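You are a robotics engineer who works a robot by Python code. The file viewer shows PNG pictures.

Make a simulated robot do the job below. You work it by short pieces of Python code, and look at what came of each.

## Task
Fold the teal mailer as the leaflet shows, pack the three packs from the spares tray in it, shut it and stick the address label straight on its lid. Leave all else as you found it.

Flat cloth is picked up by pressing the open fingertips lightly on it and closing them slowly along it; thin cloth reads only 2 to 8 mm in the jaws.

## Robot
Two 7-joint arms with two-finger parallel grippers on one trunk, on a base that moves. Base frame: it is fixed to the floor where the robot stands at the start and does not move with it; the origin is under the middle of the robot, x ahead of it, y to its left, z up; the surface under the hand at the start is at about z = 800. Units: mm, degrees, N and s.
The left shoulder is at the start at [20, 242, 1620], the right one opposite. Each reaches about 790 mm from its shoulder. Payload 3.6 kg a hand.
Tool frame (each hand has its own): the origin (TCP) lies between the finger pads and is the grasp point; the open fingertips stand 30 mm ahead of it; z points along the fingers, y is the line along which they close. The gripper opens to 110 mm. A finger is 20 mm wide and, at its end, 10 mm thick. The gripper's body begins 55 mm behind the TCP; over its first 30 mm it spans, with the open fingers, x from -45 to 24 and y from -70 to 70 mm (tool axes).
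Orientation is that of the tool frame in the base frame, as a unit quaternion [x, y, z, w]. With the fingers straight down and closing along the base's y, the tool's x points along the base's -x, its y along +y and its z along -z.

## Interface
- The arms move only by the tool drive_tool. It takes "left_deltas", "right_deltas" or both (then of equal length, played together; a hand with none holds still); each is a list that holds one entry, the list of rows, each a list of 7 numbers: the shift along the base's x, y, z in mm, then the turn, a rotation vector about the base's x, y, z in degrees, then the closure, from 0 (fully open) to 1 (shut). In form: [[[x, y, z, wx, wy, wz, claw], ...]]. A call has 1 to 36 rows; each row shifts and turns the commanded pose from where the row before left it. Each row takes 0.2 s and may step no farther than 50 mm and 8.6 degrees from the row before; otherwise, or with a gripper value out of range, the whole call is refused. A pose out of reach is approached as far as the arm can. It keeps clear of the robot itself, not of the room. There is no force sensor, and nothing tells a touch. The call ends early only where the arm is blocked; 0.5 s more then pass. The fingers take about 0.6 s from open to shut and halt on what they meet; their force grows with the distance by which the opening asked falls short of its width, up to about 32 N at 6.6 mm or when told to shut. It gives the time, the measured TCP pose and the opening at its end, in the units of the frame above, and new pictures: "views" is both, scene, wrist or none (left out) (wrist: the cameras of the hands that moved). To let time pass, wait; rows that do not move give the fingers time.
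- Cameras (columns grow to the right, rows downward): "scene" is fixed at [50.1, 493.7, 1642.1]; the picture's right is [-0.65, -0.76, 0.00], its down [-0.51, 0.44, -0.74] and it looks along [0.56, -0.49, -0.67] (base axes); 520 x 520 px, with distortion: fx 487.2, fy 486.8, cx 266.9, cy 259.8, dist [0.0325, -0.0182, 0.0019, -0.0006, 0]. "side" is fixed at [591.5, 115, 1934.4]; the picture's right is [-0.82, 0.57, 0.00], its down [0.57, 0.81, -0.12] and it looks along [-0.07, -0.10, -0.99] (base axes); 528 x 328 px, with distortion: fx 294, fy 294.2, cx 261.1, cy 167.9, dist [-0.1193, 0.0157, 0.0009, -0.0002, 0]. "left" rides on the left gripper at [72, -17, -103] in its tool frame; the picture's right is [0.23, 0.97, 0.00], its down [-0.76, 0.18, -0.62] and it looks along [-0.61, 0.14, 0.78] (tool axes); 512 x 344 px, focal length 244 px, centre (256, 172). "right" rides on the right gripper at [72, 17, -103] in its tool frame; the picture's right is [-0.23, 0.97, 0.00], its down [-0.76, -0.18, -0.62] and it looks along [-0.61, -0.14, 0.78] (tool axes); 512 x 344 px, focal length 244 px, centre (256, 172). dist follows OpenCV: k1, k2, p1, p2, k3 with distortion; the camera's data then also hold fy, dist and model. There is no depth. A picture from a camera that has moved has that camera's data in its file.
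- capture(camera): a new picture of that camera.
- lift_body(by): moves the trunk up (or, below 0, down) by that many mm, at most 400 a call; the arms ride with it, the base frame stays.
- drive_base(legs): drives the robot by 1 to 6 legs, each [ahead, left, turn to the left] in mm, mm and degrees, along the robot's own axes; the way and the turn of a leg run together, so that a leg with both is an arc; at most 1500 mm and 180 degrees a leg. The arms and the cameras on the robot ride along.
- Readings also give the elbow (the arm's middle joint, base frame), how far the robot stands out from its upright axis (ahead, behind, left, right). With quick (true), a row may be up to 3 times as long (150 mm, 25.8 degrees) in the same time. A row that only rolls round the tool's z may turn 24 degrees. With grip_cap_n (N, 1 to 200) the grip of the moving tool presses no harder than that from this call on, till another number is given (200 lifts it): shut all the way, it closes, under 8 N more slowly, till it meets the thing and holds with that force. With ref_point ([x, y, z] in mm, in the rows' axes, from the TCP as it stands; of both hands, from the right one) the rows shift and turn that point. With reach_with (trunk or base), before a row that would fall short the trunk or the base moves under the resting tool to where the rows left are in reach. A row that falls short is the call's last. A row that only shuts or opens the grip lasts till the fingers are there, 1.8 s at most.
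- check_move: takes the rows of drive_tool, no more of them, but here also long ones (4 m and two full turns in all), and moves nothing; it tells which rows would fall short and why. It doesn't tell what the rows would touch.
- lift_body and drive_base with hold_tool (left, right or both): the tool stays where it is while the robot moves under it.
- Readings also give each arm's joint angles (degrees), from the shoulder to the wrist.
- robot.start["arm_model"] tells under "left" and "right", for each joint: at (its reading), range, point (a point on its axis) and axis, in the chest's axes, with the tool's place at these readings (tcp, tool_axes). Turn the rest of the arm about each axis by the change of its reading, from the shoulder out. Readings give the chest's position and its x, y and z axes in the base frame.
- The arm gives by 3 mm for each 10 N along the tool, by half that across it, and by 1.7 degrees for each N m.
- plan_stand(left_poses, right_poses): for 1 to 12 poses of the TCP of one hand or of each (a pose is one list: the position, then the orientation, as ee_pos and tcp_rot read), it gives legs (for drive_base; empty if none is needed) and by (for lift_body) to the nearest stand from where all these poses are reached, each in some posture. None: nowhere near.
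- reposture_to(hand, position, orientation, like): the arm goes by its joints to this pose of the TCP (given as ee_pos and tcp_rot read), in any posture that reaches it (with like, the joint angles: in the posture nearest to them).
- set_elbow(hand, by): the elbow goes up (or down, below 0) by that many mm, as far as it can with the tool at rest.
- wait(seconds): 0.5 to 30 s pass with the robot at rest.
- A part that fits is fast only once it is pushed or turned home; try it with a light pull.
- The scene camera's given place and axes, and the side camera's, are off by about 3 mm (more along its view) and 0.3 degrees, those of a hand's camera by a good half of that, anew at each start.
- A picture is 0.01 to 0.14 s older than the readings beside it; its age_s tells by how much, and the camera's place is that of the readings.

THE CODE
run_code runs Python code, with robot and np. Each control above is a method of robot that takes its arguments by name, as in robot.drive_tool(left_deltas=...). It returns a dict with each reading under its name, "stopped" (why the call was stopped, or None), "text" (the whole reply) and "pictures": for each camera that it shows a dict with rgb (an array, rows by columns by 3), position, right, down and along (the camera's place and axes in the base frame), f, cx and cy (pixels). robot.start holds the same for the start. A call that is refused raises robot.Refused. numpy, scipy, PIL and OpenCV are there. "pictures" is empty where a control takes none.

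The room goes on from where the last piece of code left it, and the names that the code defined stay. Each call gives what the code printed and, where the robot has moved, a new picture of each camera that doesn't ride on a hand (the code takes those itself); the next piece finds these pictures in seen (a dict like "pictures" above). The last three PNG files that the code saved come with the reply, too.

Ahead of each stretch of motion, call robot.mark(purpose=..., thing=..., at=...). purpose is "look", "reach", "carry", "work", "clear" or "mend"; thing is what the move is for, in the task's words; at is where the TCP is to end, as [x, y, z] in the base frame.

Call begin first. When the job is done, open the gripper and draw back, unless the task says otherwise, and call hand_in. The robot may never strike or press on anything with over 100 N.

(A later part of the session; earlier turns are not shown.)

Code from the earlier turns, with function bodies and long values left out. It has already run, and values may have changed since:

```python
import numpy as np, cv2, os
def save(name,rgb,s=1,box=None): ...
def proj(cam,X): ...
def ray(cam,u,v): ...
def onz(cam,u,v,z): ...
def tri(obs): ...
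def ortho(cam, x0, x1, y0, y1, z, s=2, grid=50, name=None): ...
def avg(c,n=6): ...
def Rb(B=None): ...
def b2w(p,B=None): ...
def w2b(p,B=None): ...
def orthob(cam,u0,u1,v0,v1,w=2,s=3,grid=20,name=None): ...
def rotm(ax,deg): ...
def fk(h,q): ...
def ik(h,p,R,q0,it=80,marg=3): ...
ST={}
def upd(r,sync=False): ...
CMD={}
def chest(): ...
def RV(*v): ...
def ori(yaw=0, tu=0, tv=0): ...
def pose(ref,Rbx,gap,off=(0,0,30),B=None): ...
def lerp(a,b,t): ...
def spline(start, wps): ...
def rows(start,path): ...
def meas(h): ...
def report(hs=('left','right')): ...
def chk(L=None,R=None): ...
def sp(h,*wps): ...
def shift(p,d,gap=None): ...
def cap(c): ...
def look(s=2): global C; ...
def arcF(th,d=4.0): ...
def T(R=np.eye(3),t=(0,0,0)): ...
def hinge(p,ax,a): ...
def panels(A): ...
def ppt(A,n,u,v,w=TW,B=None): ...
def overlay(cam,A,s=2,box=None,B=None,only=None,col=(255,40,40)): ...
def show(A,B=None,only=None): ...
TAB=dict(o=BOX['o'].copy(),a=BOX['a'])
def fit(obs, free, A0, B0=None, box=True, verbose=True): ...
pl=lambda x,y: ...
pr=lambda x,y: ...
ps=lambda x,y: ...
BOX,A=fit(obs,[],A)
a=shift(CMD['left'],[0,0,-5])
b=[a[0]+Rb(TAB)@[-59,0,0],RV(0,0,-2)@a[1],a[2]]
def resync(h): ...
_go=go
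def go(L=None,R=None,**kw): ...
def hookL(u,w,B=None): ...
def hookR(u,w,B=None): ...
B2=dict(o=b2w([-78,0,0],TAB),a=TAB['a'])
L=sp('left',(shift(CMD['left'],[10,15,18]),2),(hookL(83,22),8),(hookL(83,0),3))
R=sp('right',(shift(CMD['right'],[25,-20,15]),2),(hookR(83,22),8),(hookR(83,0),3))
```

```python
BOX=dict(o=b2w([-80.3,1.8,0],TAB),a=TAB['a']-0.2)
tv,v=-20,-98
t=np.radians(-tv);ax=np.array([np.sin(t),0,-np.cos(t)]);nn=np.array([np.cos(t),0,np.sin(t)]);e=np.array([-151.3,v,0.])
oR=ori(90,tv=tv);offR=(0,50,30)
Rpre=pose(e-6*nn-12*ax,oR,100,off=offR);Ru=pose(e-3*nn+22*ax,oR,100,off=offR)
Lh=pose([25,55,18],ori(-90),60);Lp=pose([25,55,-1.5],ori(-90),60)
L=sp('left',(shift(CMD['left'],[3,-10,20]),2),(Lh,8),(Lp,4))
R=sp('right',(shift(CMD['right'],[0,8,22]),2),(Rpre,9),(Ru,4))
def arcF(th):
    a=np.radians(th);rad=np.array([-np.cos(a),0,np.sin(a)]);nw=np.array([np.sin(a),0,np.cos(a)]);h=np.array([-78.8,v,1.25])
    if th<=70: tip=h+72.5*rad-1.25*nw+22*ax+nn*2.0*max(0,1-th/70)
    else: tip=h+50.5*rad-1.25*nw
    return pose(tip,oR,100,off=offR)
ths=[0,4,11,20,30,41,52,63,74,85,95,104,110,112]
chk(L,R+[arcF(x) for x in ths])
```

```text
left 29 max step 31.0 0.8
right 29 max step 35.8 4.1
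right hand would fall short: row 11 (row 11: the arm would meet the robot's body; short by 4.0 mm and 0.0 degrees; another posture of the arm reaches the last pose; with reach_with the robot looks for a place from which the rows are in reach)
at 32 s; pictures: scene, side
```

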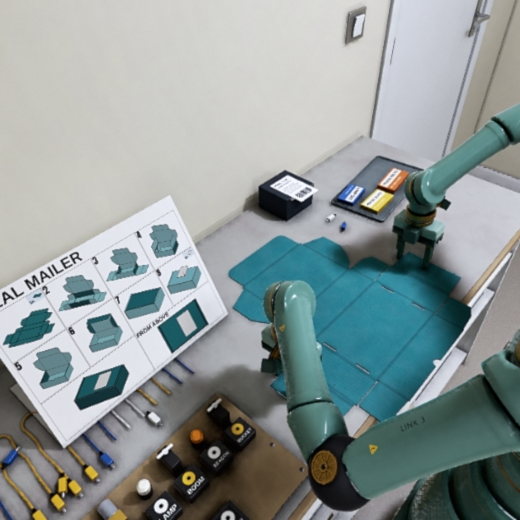

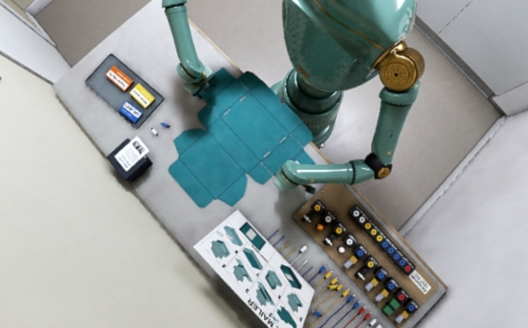

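```python
Rpre=pose([-159,v,11],ori(90,tv=-15),100,off=offR)
R=sp('right',(shift(CMD['right'],[0,8,22]),2),(Rpre,9),(Ru,4))
chk(L,R+[arcF(x) for x in ths])
robot.mark(purpose='reach',thing='front wall of the teal mailer',at=[float(x) for x in Ru[0]])
if go(L,R):
    c=cap('right');save('a.png',c['rgb'],2)
```

```text
left 29 max step 31.0 0.8
right 29 max step 35.0 2.9
every row is in reach
left tip [25.2 55.1  2.6] err [0.2 0.3 4.1] rot [-0.2  0.1  0.3] gap 59.5 / 60.0 q [  46.   16.  -60.   97.   88. -129.   18.] elb [-125.  297.  178.]
right tip [-102.6 -101.2   -5.9] err [-2.9 -3.2 -1.3] rot [0.  0.2 0. ] gap 99.7 / 100.0 q [  85.   19. -130.  132.   63.  -97.   69.] elb [ -43. -326.  324.]
at 35 s; pictures: scene, side, a.png
```

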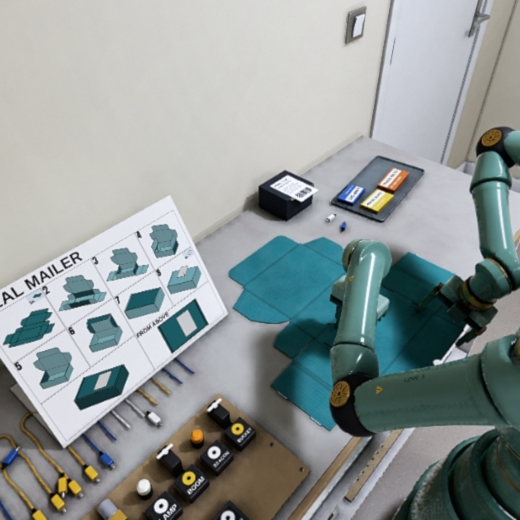

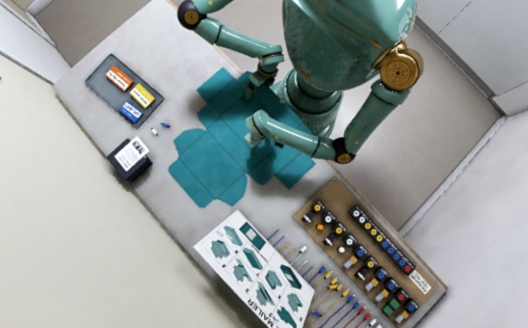

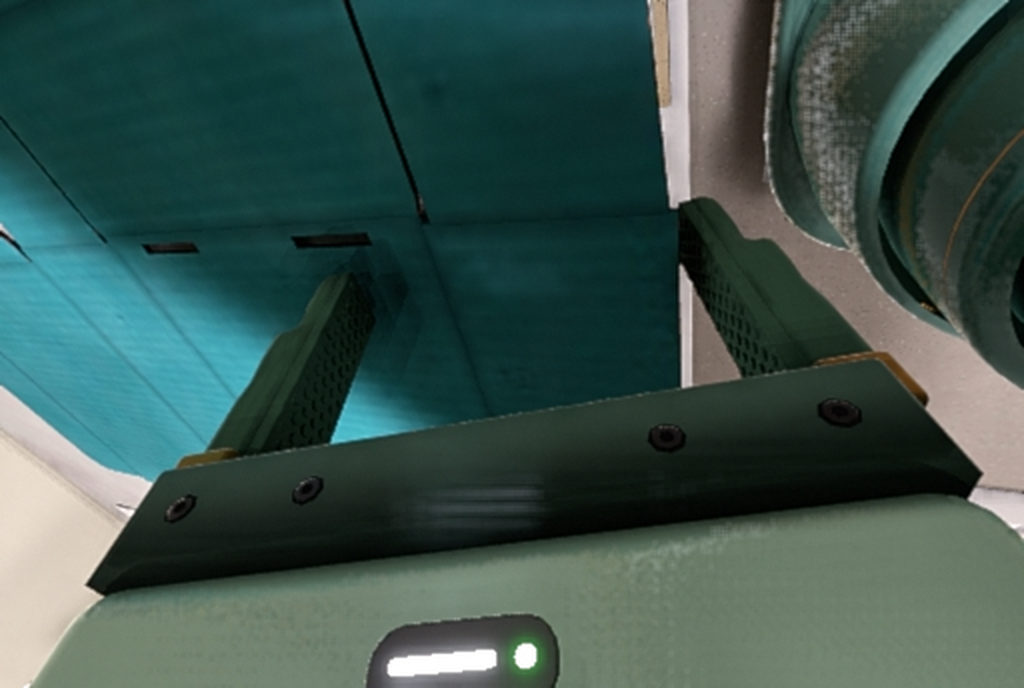

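```python
pth=[shift(arcF(x),[2.5,0,0.5]) for x in ths]
robot.mark(purpose='work',thing='front wall of the teal mailer',at=[float(x) for x in pth[-1][0]])
go(R=pth);report(['left'])
look();A['F']=112;show(A)
```

```text
right tip [ -12.4 -100.7   66.1] err [-0.6 -2.7  0.1] rot [-0.1  0.3 -0. ] gap 99.7 / 100.0 q [  98.   26. -120.  128.   77.  -87.   48.] elb [ -42. -357.  397.]
left tip [24.6 54.5  3.4] err [-0.5 -0.5  4.9] rot [-0.2 -0.2  0.3] gap 59.1 / 60.0 q [  46.   16.  -59.   97.   88. -129.   18.] elb [-125.  297.  178.]
at 38 s; pictures: scene, side, a.png, b.png, c.png
```

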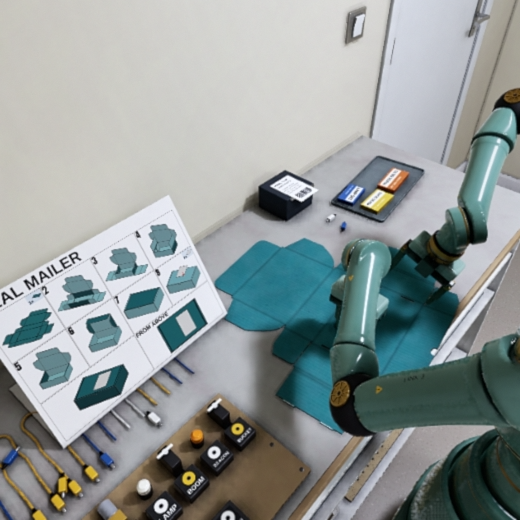

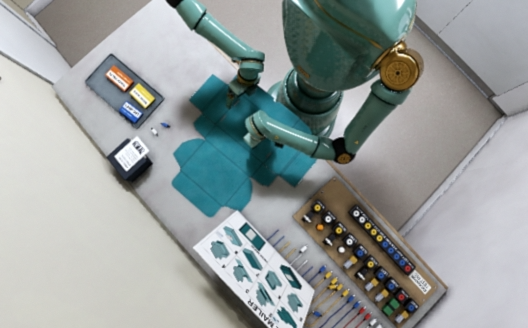

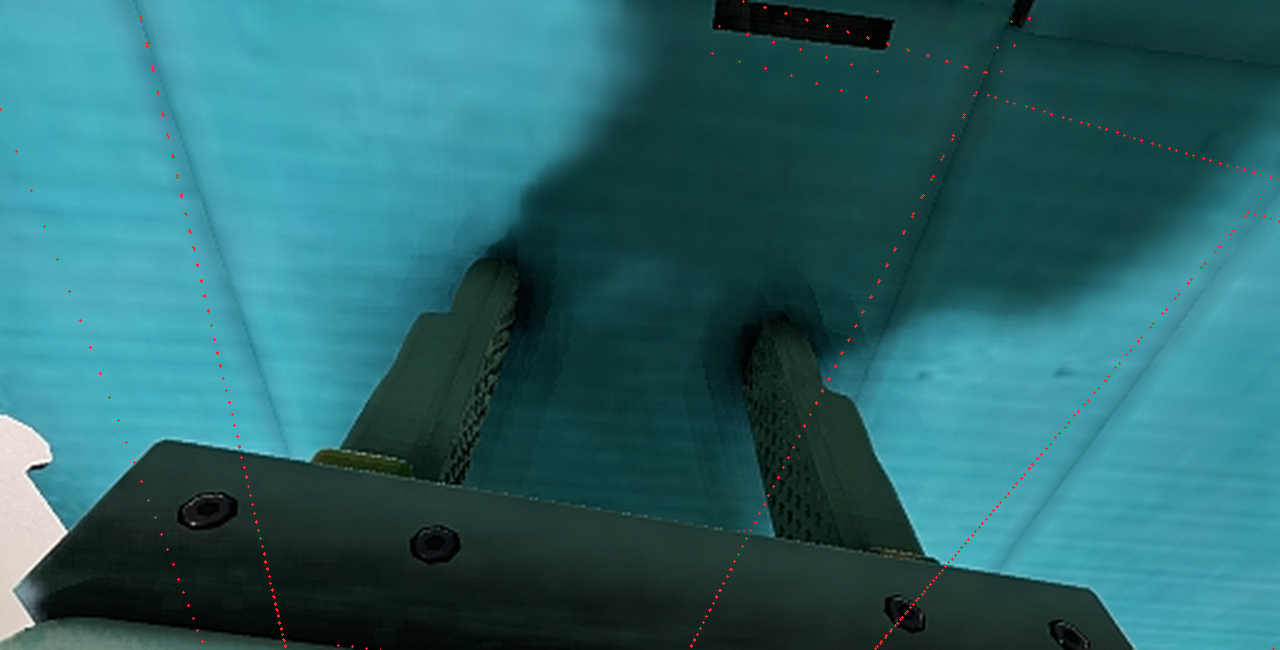

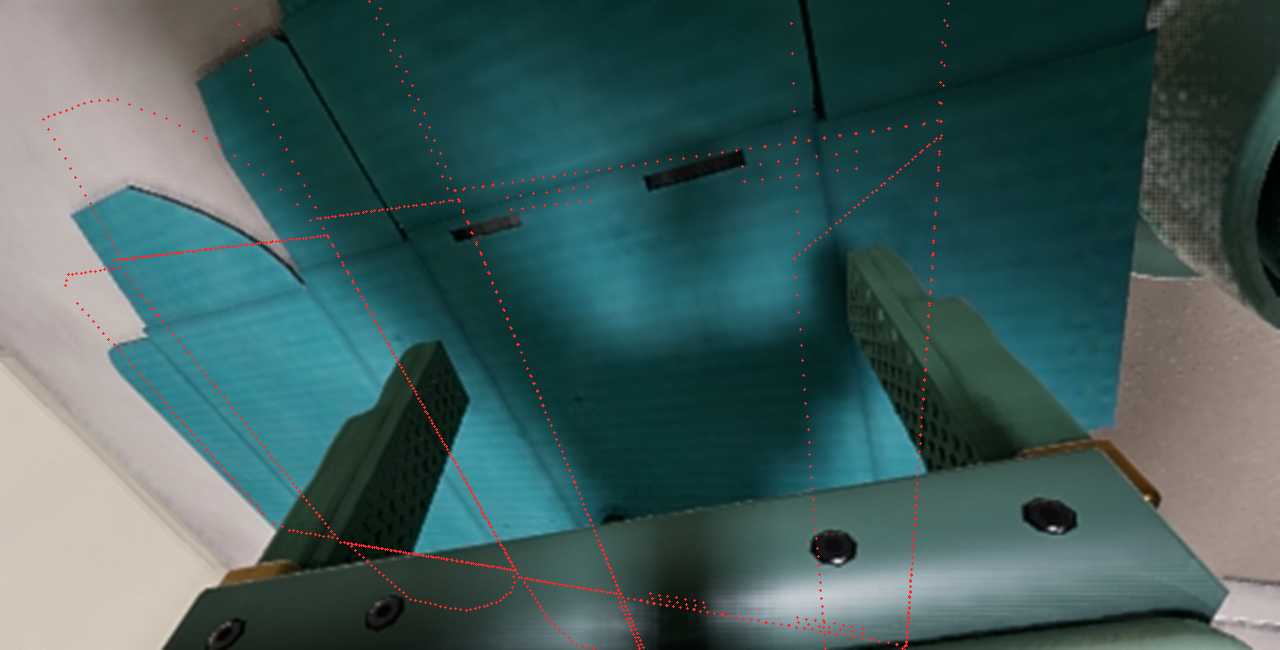

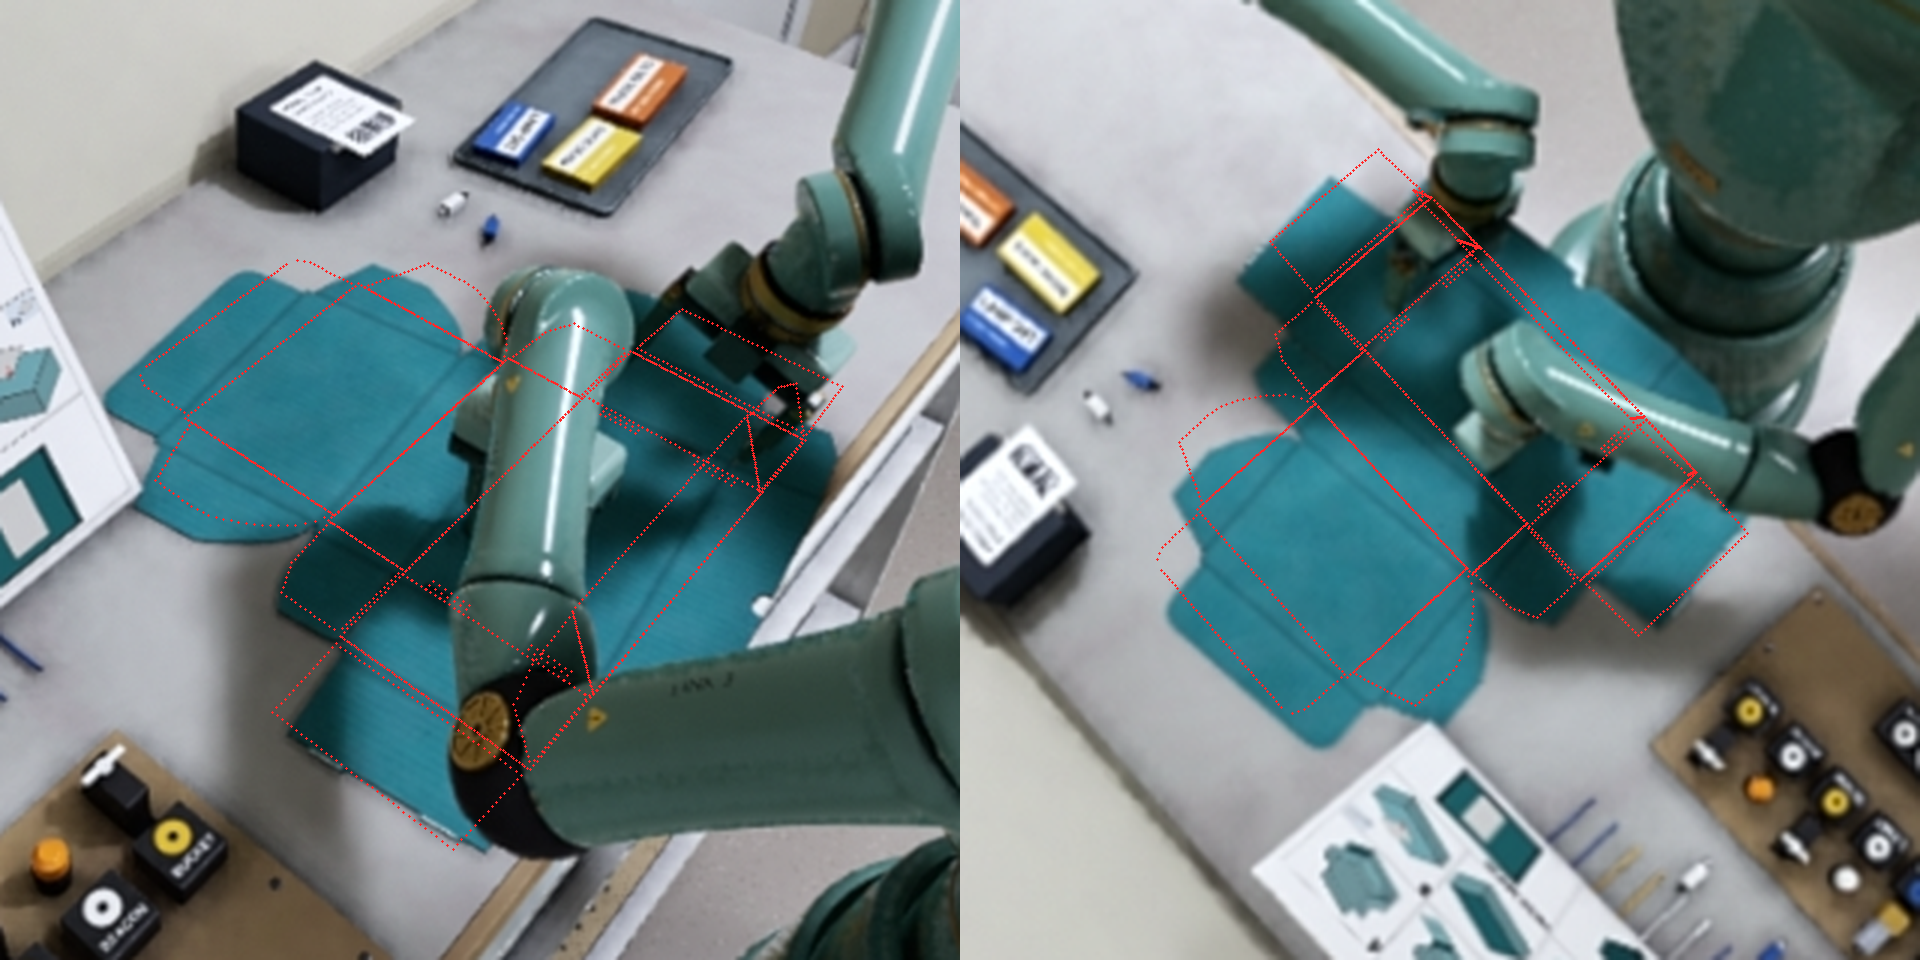

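```python
obs=[(*pl(713,27),'base',26,113.5),(*pl(888,50),'base',58,113.5),
(*pr(1156,29),'F',-151.3,-119.3),(*pr(1114,426),'F',-151.3,-10.5),(*pr(745,165),'base',-58,-113.5),(*pr(649,190),'base',-26,-113.5),(*pr(457,241),'base',58,-113.5),(*pr(521,225),'base',26,-113.5),
(*pr(72,215),'wR',277,-176),(*pr(198,82),'eBR',133.5,-193.5),
(*ps(287,735),'iL',73.5,272.3),(*ps(375,264),'wR',277,-176),
(*ps(1238,279),'iR',73.5,-272.3),(*ps(1332,176),'iR',-73.5,-272.3),(*ps(1660,630),'iL',73.5,272.3)]
A['F']=5
BOX,A=fit(obs,['F'],A);show(A)
```

```text
box in table frame [-65.   3.] yaw 7.16 {'F': np.float64(3.5)} res mm [[1.6, 1.1], [0.0, 0.6], [0.8, 0.1], [0.4, -0.3], [0.4, -0.2], [0.2, 0.1], [-0.8, 0.8], [-0.1, 0.1], [-3.2, -0.8], [-1.5, -0.1], [0.0, 1.2], [-3.8, 1.8], [2.9, 2.4], [4.7, 0.3], [-0.4, -2.6]]
at 38 s; pictures: a.png, b.png, c.png
```

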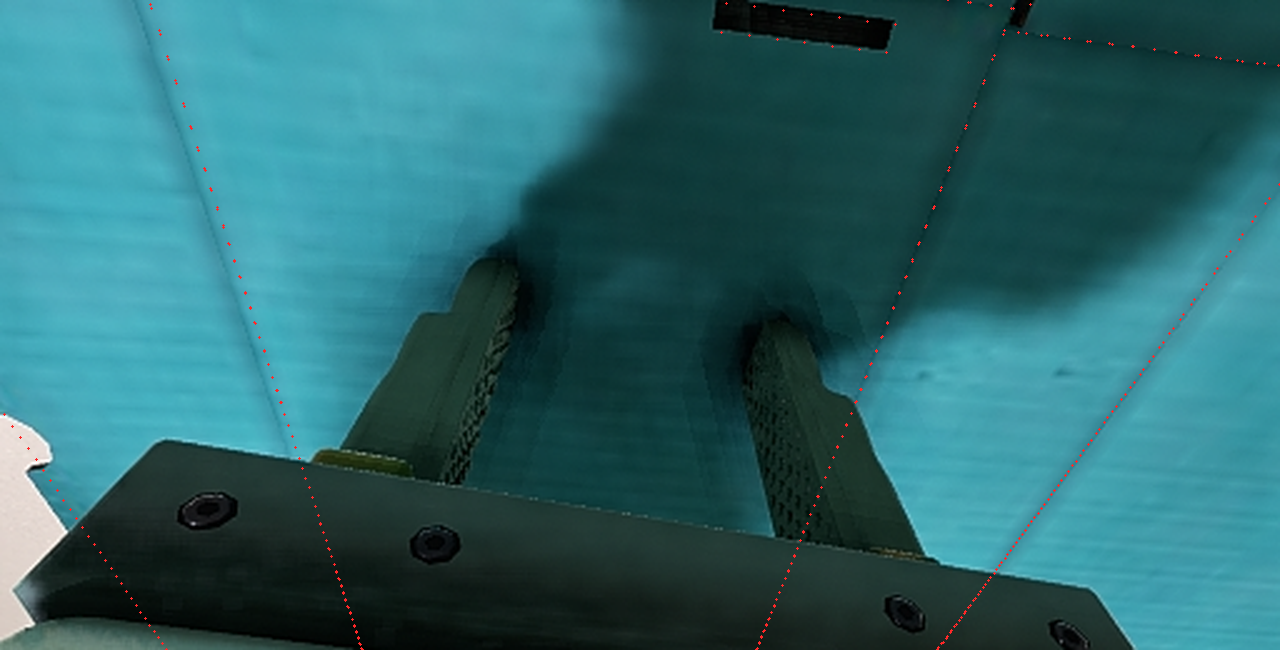

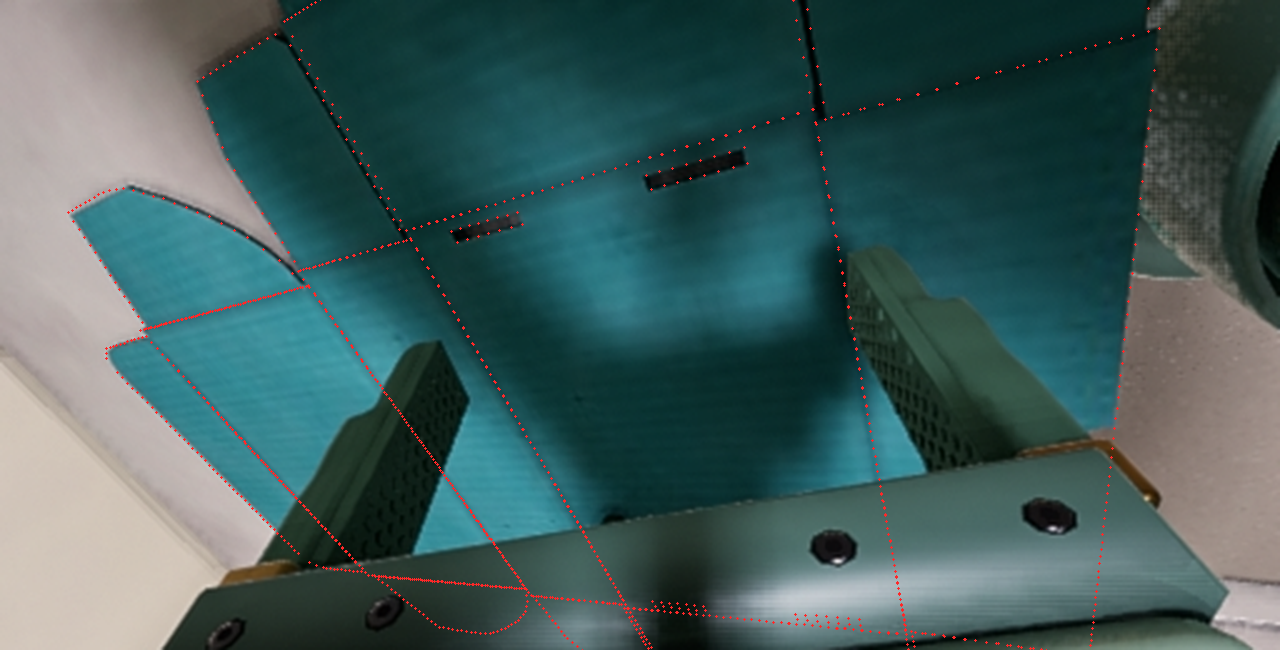

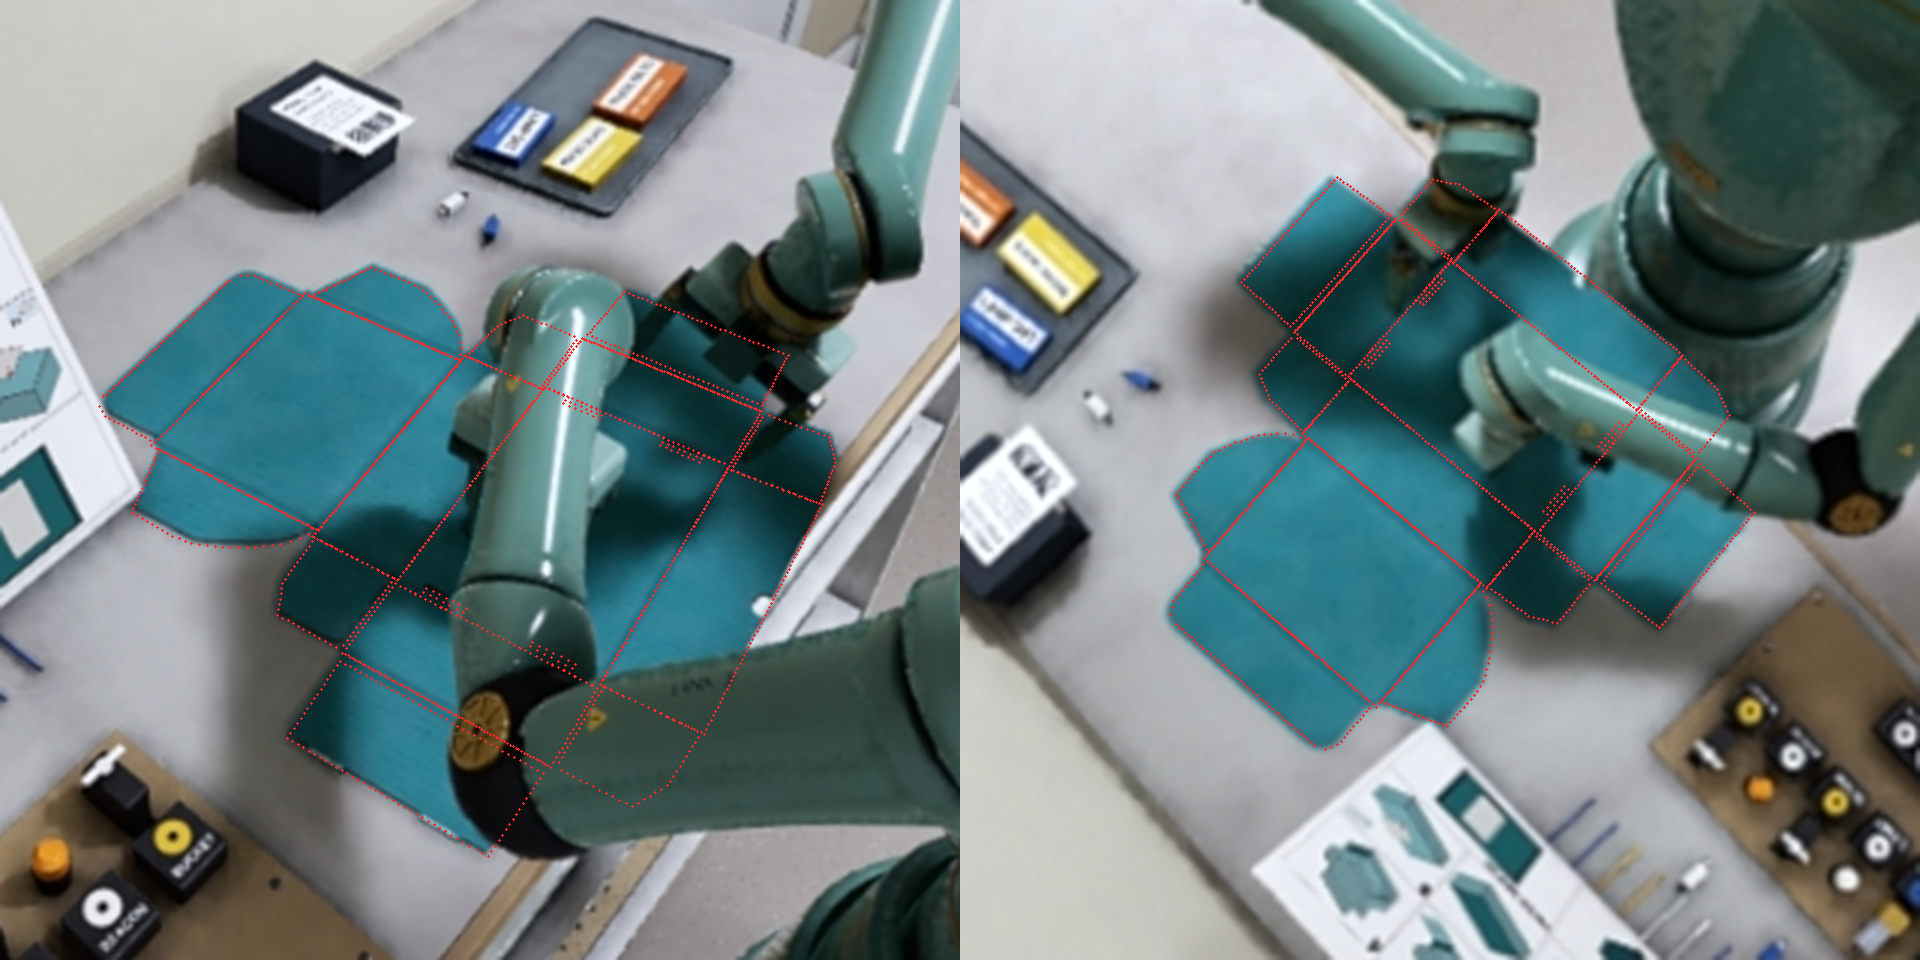

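```python
vL=97;oL=ori(-90,tv=-20)
e=np.array([-151.2,vL,4.4])
def arcL(th,s=28,g=100,d=1.0):
    a=np.radians(th);rad=np.array([-np.cos(a),0,np.sin(a)]);nw=np.array([np.sin(a),0,np.cos(a)]);h=np.array([-78.8,vL,1.25])
    tip=h+72.5*rad-1.25*nw+s*ax+nn*d
    return pose(tip,oL,g,off=(0,-g/2,30))
Lpre=pose([-160,vL,15],ori(-90,tv=-15),100,off=(0,-50,30));Lu=arcL(3.5,d=-3)
L=sp('left',(shift(CMD['left'],[-8,12,24],70),2),(Lpre,7),(Lu,5))
Rh=pose([18,0,20],ori(90),88);Rp=pose([18,0,-4.3],ori(90),88)
R=[CMD['right']]*3+sp('right',(Rh,8),(Rp,4))
chk(L,R)
print(w2b(Lu[0]+Lu[1]@[0,-50,30],TAB),w2b(Lu[0]+Lu[1]@[0,50,30],TAB))
```

```text
left 15 max step 26.3 3.2
right 15 max step 22.4 3.9
every row is in reach
[-220.42593088   81.28893996  -22.90910319] [-127.1888046    92.99622388   11.29291114]
at 38 s; pictures: scene, side
```

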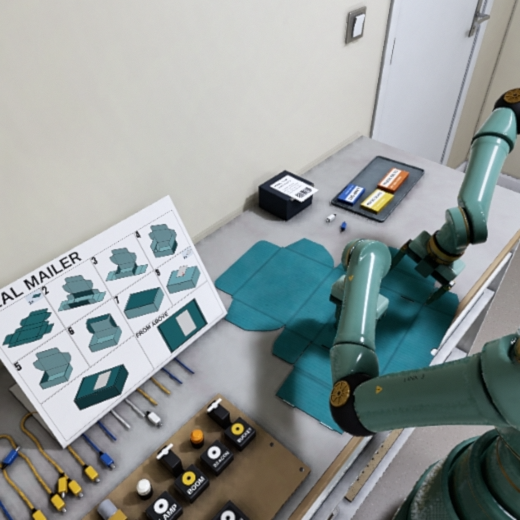

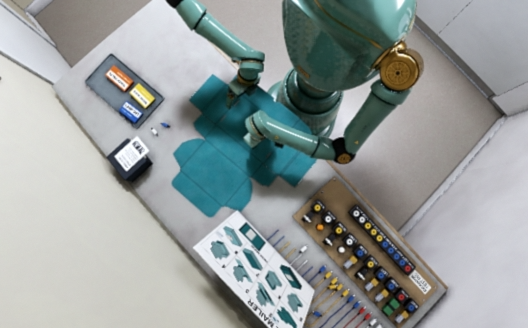

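```python
robot.mark(purpose='mend',thing='front wall of the teal mailer',at=[float(x) for x in Lu[0]])
go(L,R)
look();show(A)
```

```text
left tip [-99.2  96.5  -3.2] err [-1.9 -0.4  2.5] rot [-0.2 -0.3  0.1] gap 99.9 / 100.0 q [  36.   28.  -80.  130.   62. -133.   50.] elb [-156.  381.  159.]
right tip [15.6 -1.4  3. ] err [-2.5 -1.4  7.3] rot [-0.  -0.2  0. ] gap 88.3 / 88.0 q [  87.    7. -112.   86.  103.  -79.    8.] elb [ -78. -250.  342.]
at 42 s; pictures: scene, side, a.png, b.png, c.png
```

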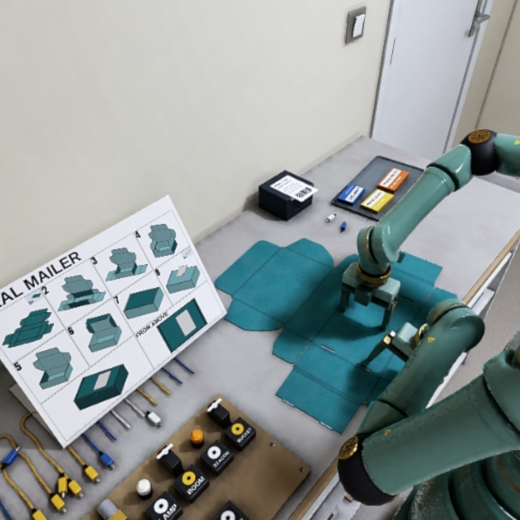

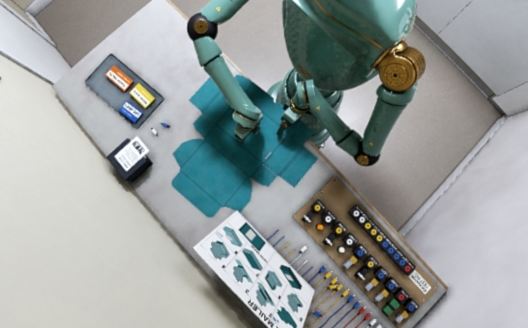

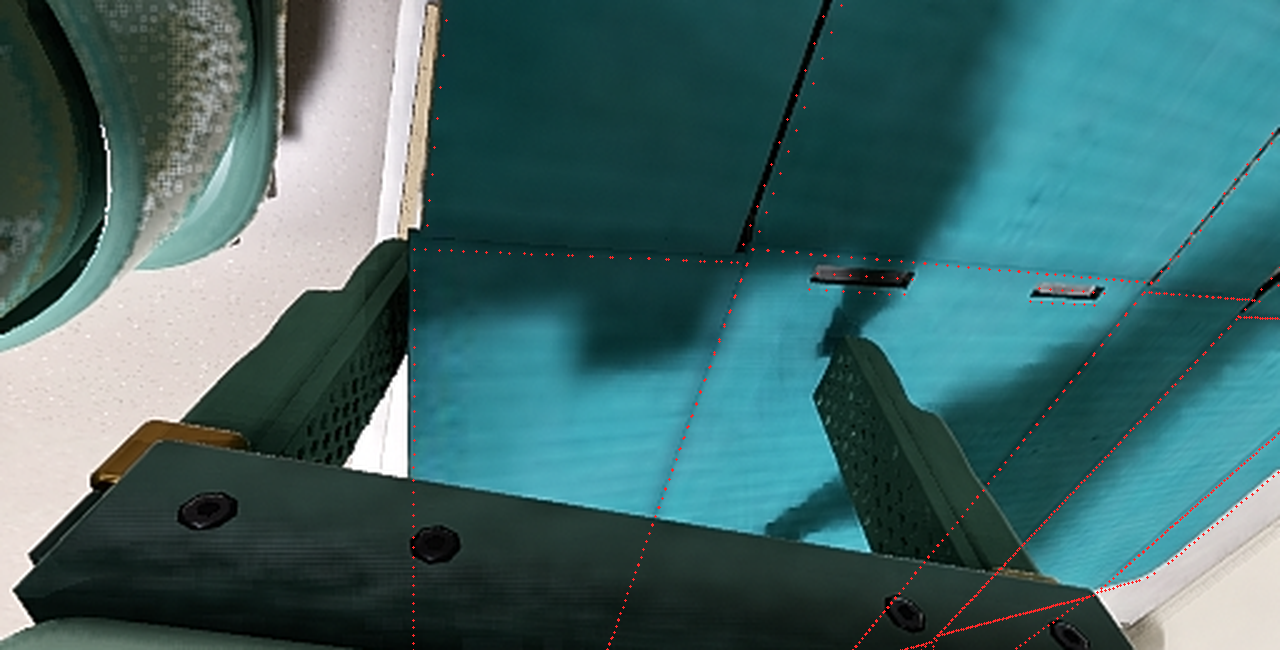

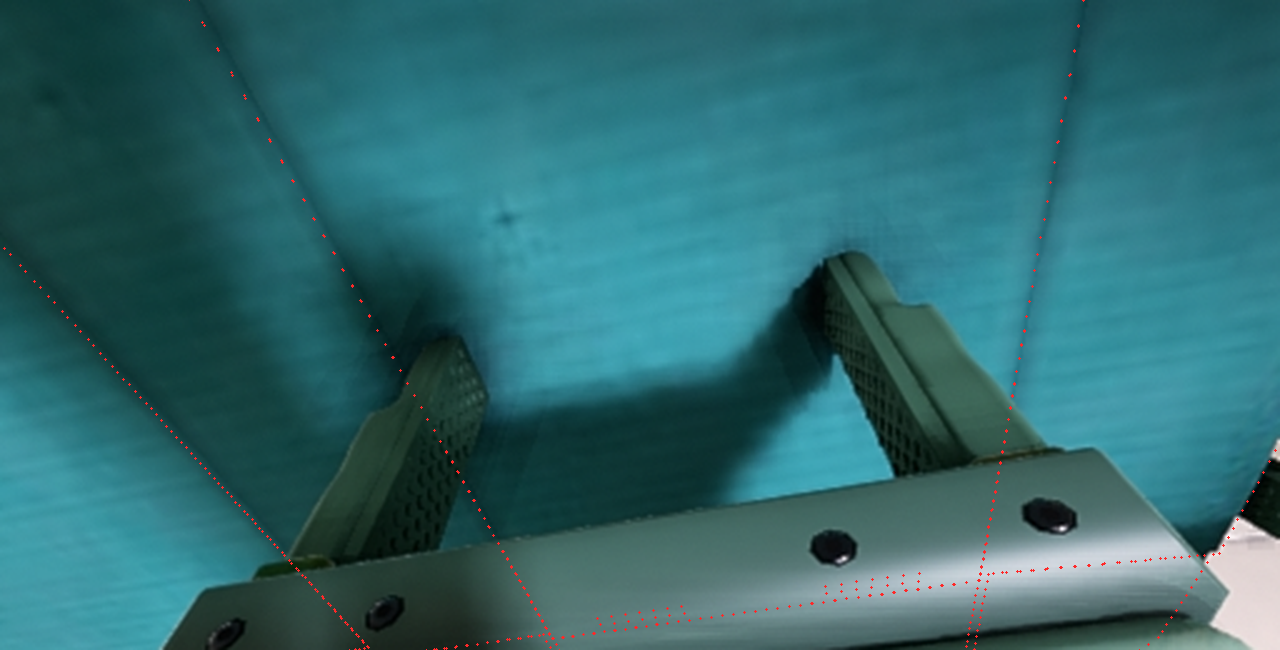

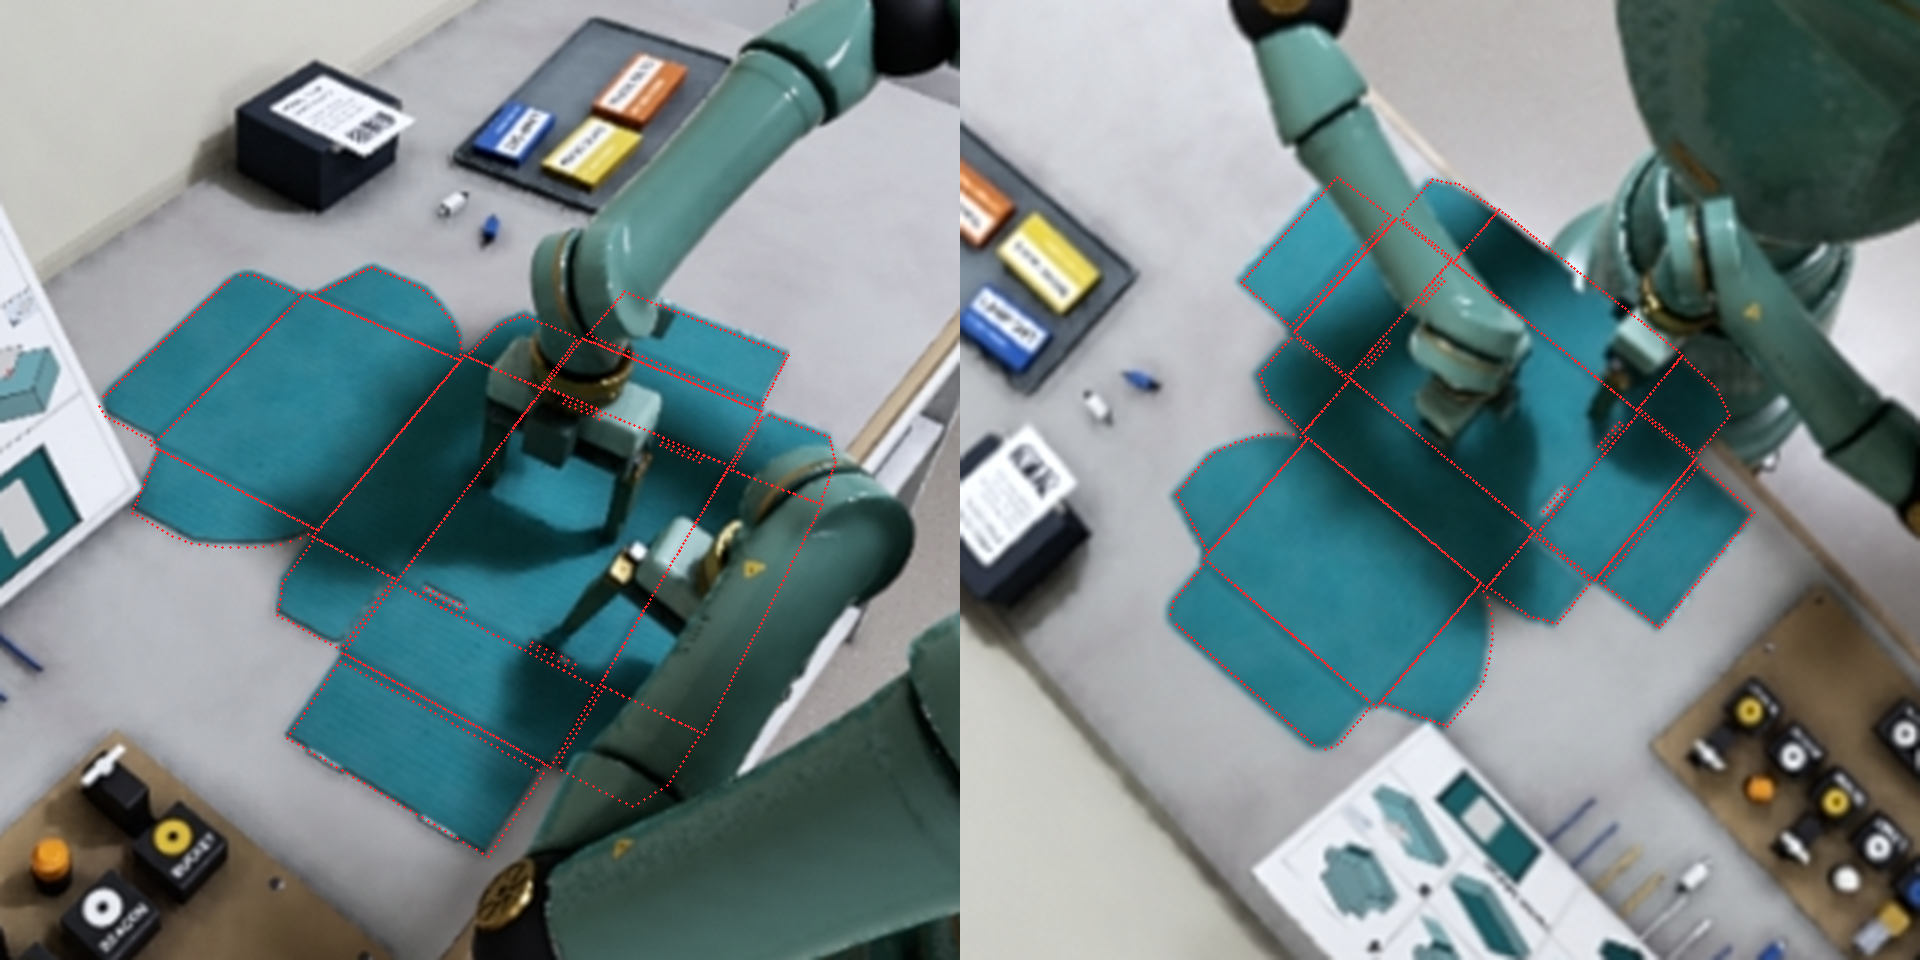

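```python
CMD['left'][0]=CMD['left'][0]+Rb()@[-1.5,0,1.7]
pth=[arcL(x) for x in [4,8,15,23,32,40,45]]
robot.mark(purpose='work',thing='front wall of the teal mailer',at=[float(x) for x in pth[-1][0]])
go(pth);report(['right'])
look();A['F']=45;show(A)
```

```text
left tip [-77.6  96.9  40.6] err [-3.9 -0.  -2.1] rot [-0.2  0.4 -0.2] gap 100.9 / 100.0 q [  40.   27.  -74.  133.   79. -144.   56.] elb [-137.  376.  170.]
right tip [15.8 -1.3  3. ] err [-2.3 -1.3  7.3] rot [-0.  -0.2  0. ] gap 88.3 / 88.0 q [  87.    7. -112.   86.  103.  -79.    8.] elb [ -74. -247.  340.]
at 44 s; pictures: scene, side, a.png, b.png, c.png
```

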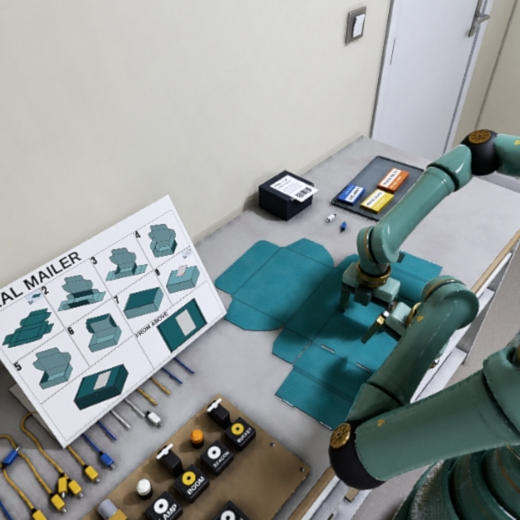

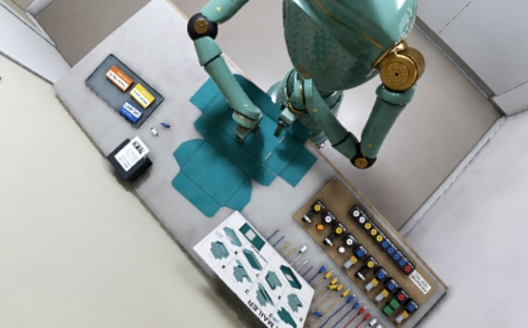

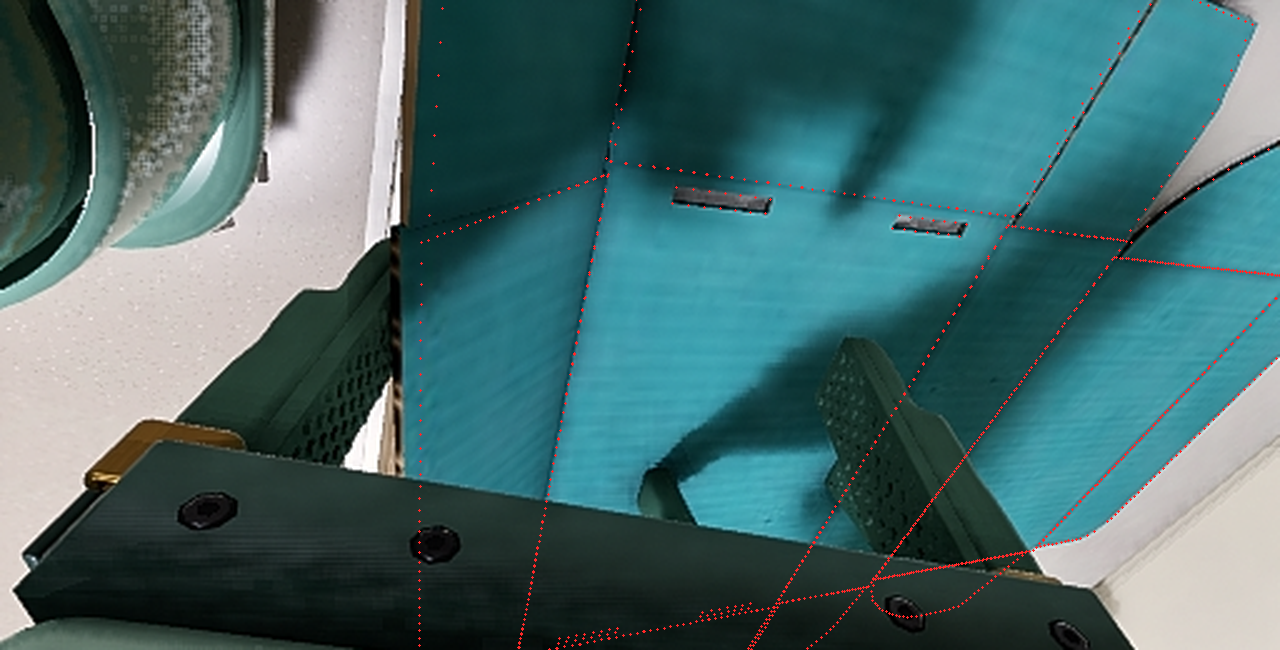

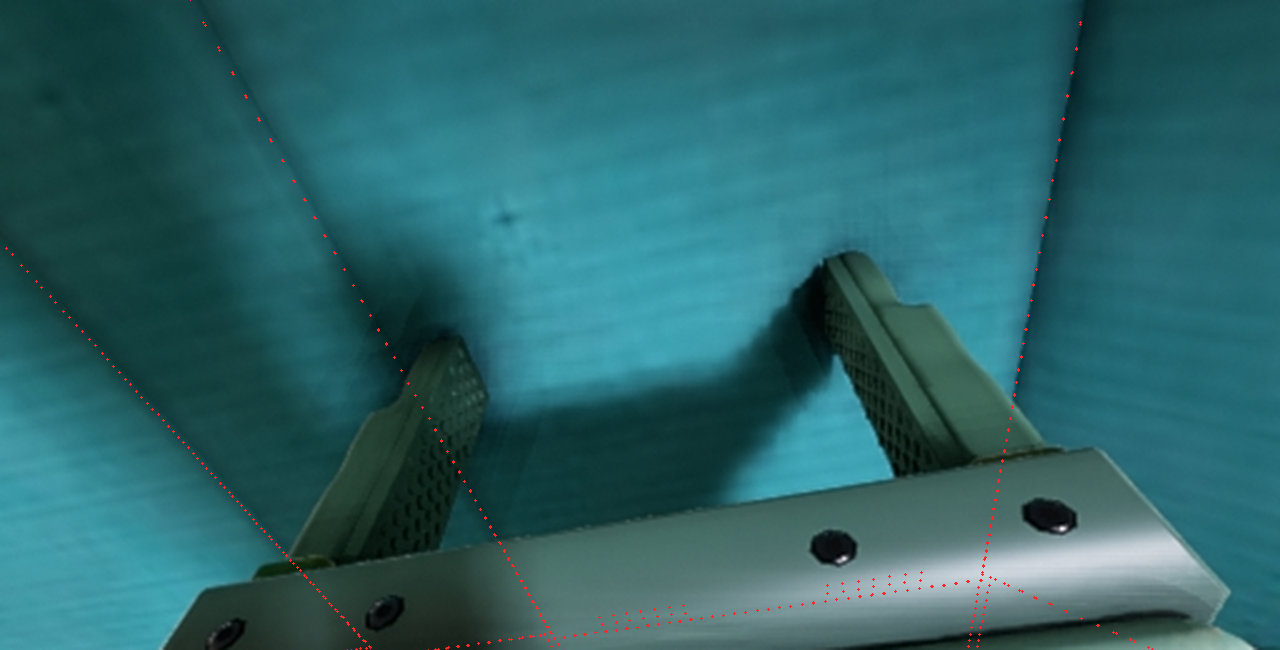

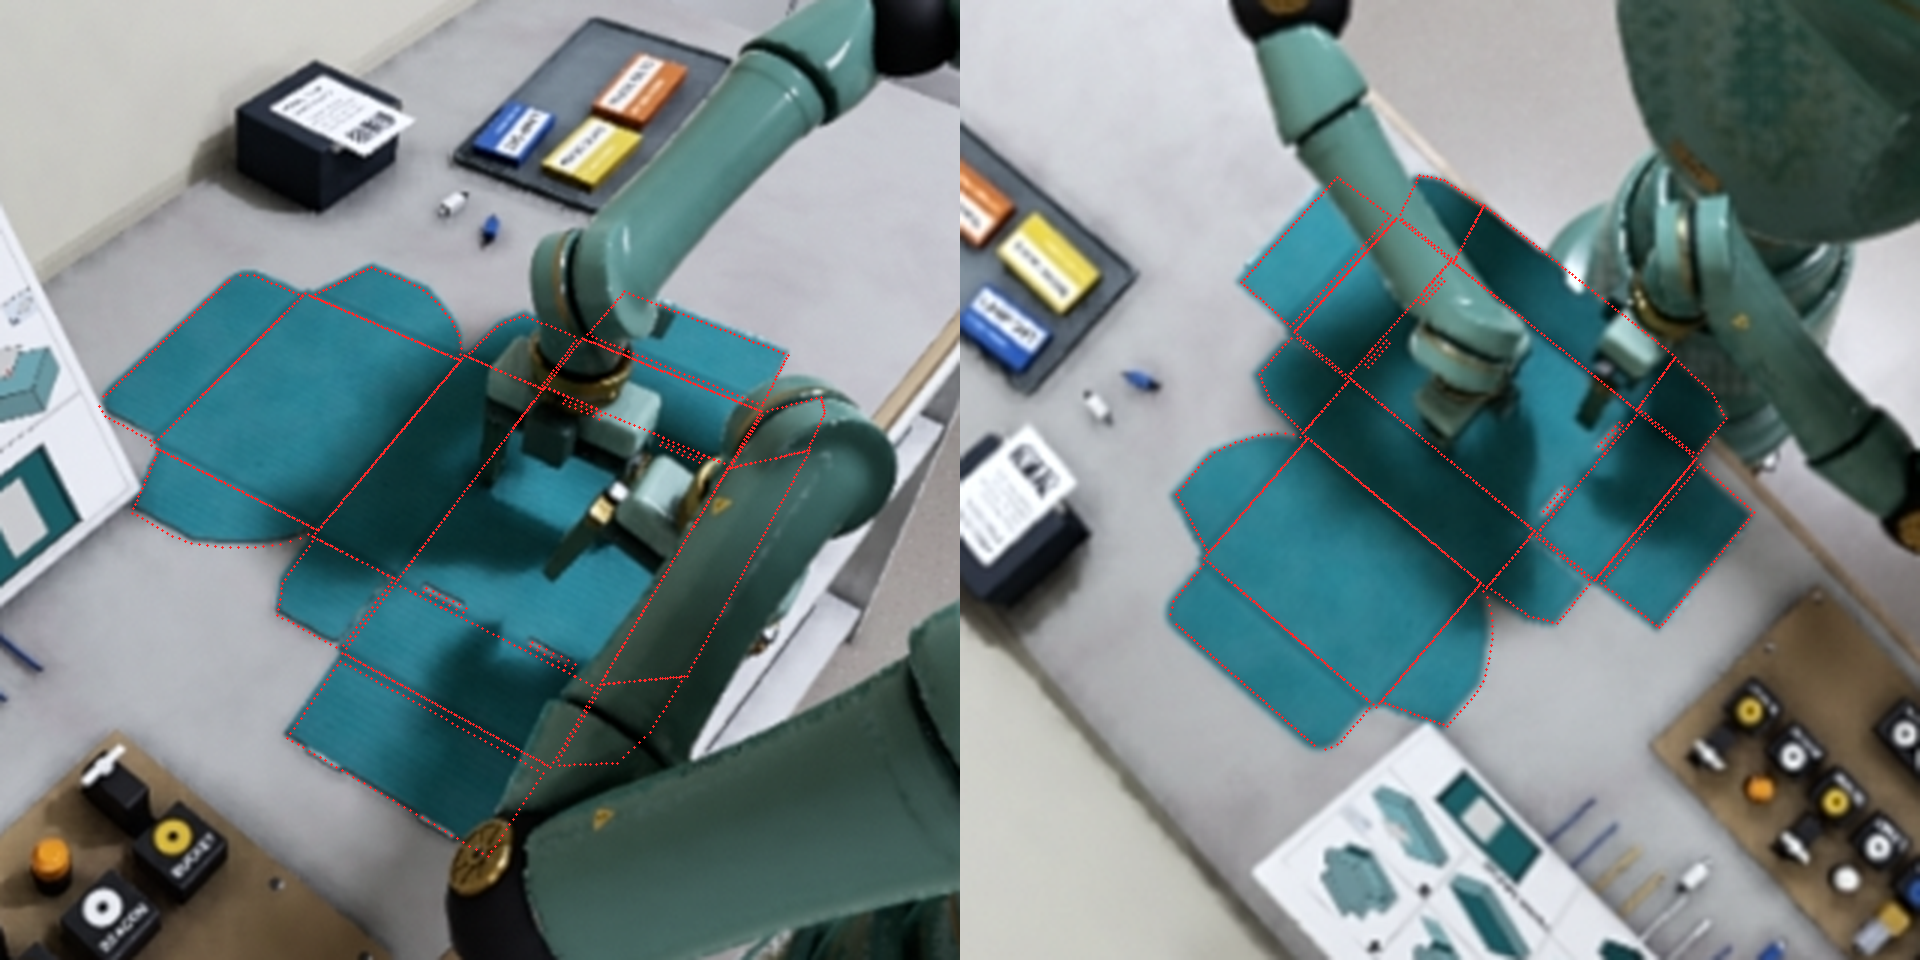

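```python
pth=[arcL(52,29,85,2),arcL(59,32,66,2.5),arcL(65,37,46,2),arcL(69,41,28,2),arcL(70,42,14,2)]
def pinchF(th,g=0,v=vL,r=30.5,B=None):
    a=np.radians(th);rad=np.array([-np.cos(a),0,np.sin(a)])
    return pose(np.array([-78.8,v,1.25])+r*rad,ori(-90,tv=th-90),g,B=B)
pth+=[shift(pinchF(70,5),[1.5,0,0]),shift(pinchF(70,0),[1.5,0,0])]
go(pth);report(['right'])
look();A['F']=70;show(A)
```

```text
left tip [-86.2  97.7  29.5] err [ 1.2  0.7 -0.5] rot [ 0.1 -0.6 -0.3] gap 2.6 / 0.0 q [  38.   27.  -76.  133.   74. -144.   56.] elb [-148.  376.  159.]
right tip [15.9 -1.3  3. ] err [-2.2 -1.3  7.3] rot [-0.  -0.2  0. ] gap 88.1 / 88.0 q [  87.    7. -112.   86.  103.  -79.    8.] elb [ -77. -249.  340.]
at 46 s; pictures: scene, side, a.png, b.png, c.png
```

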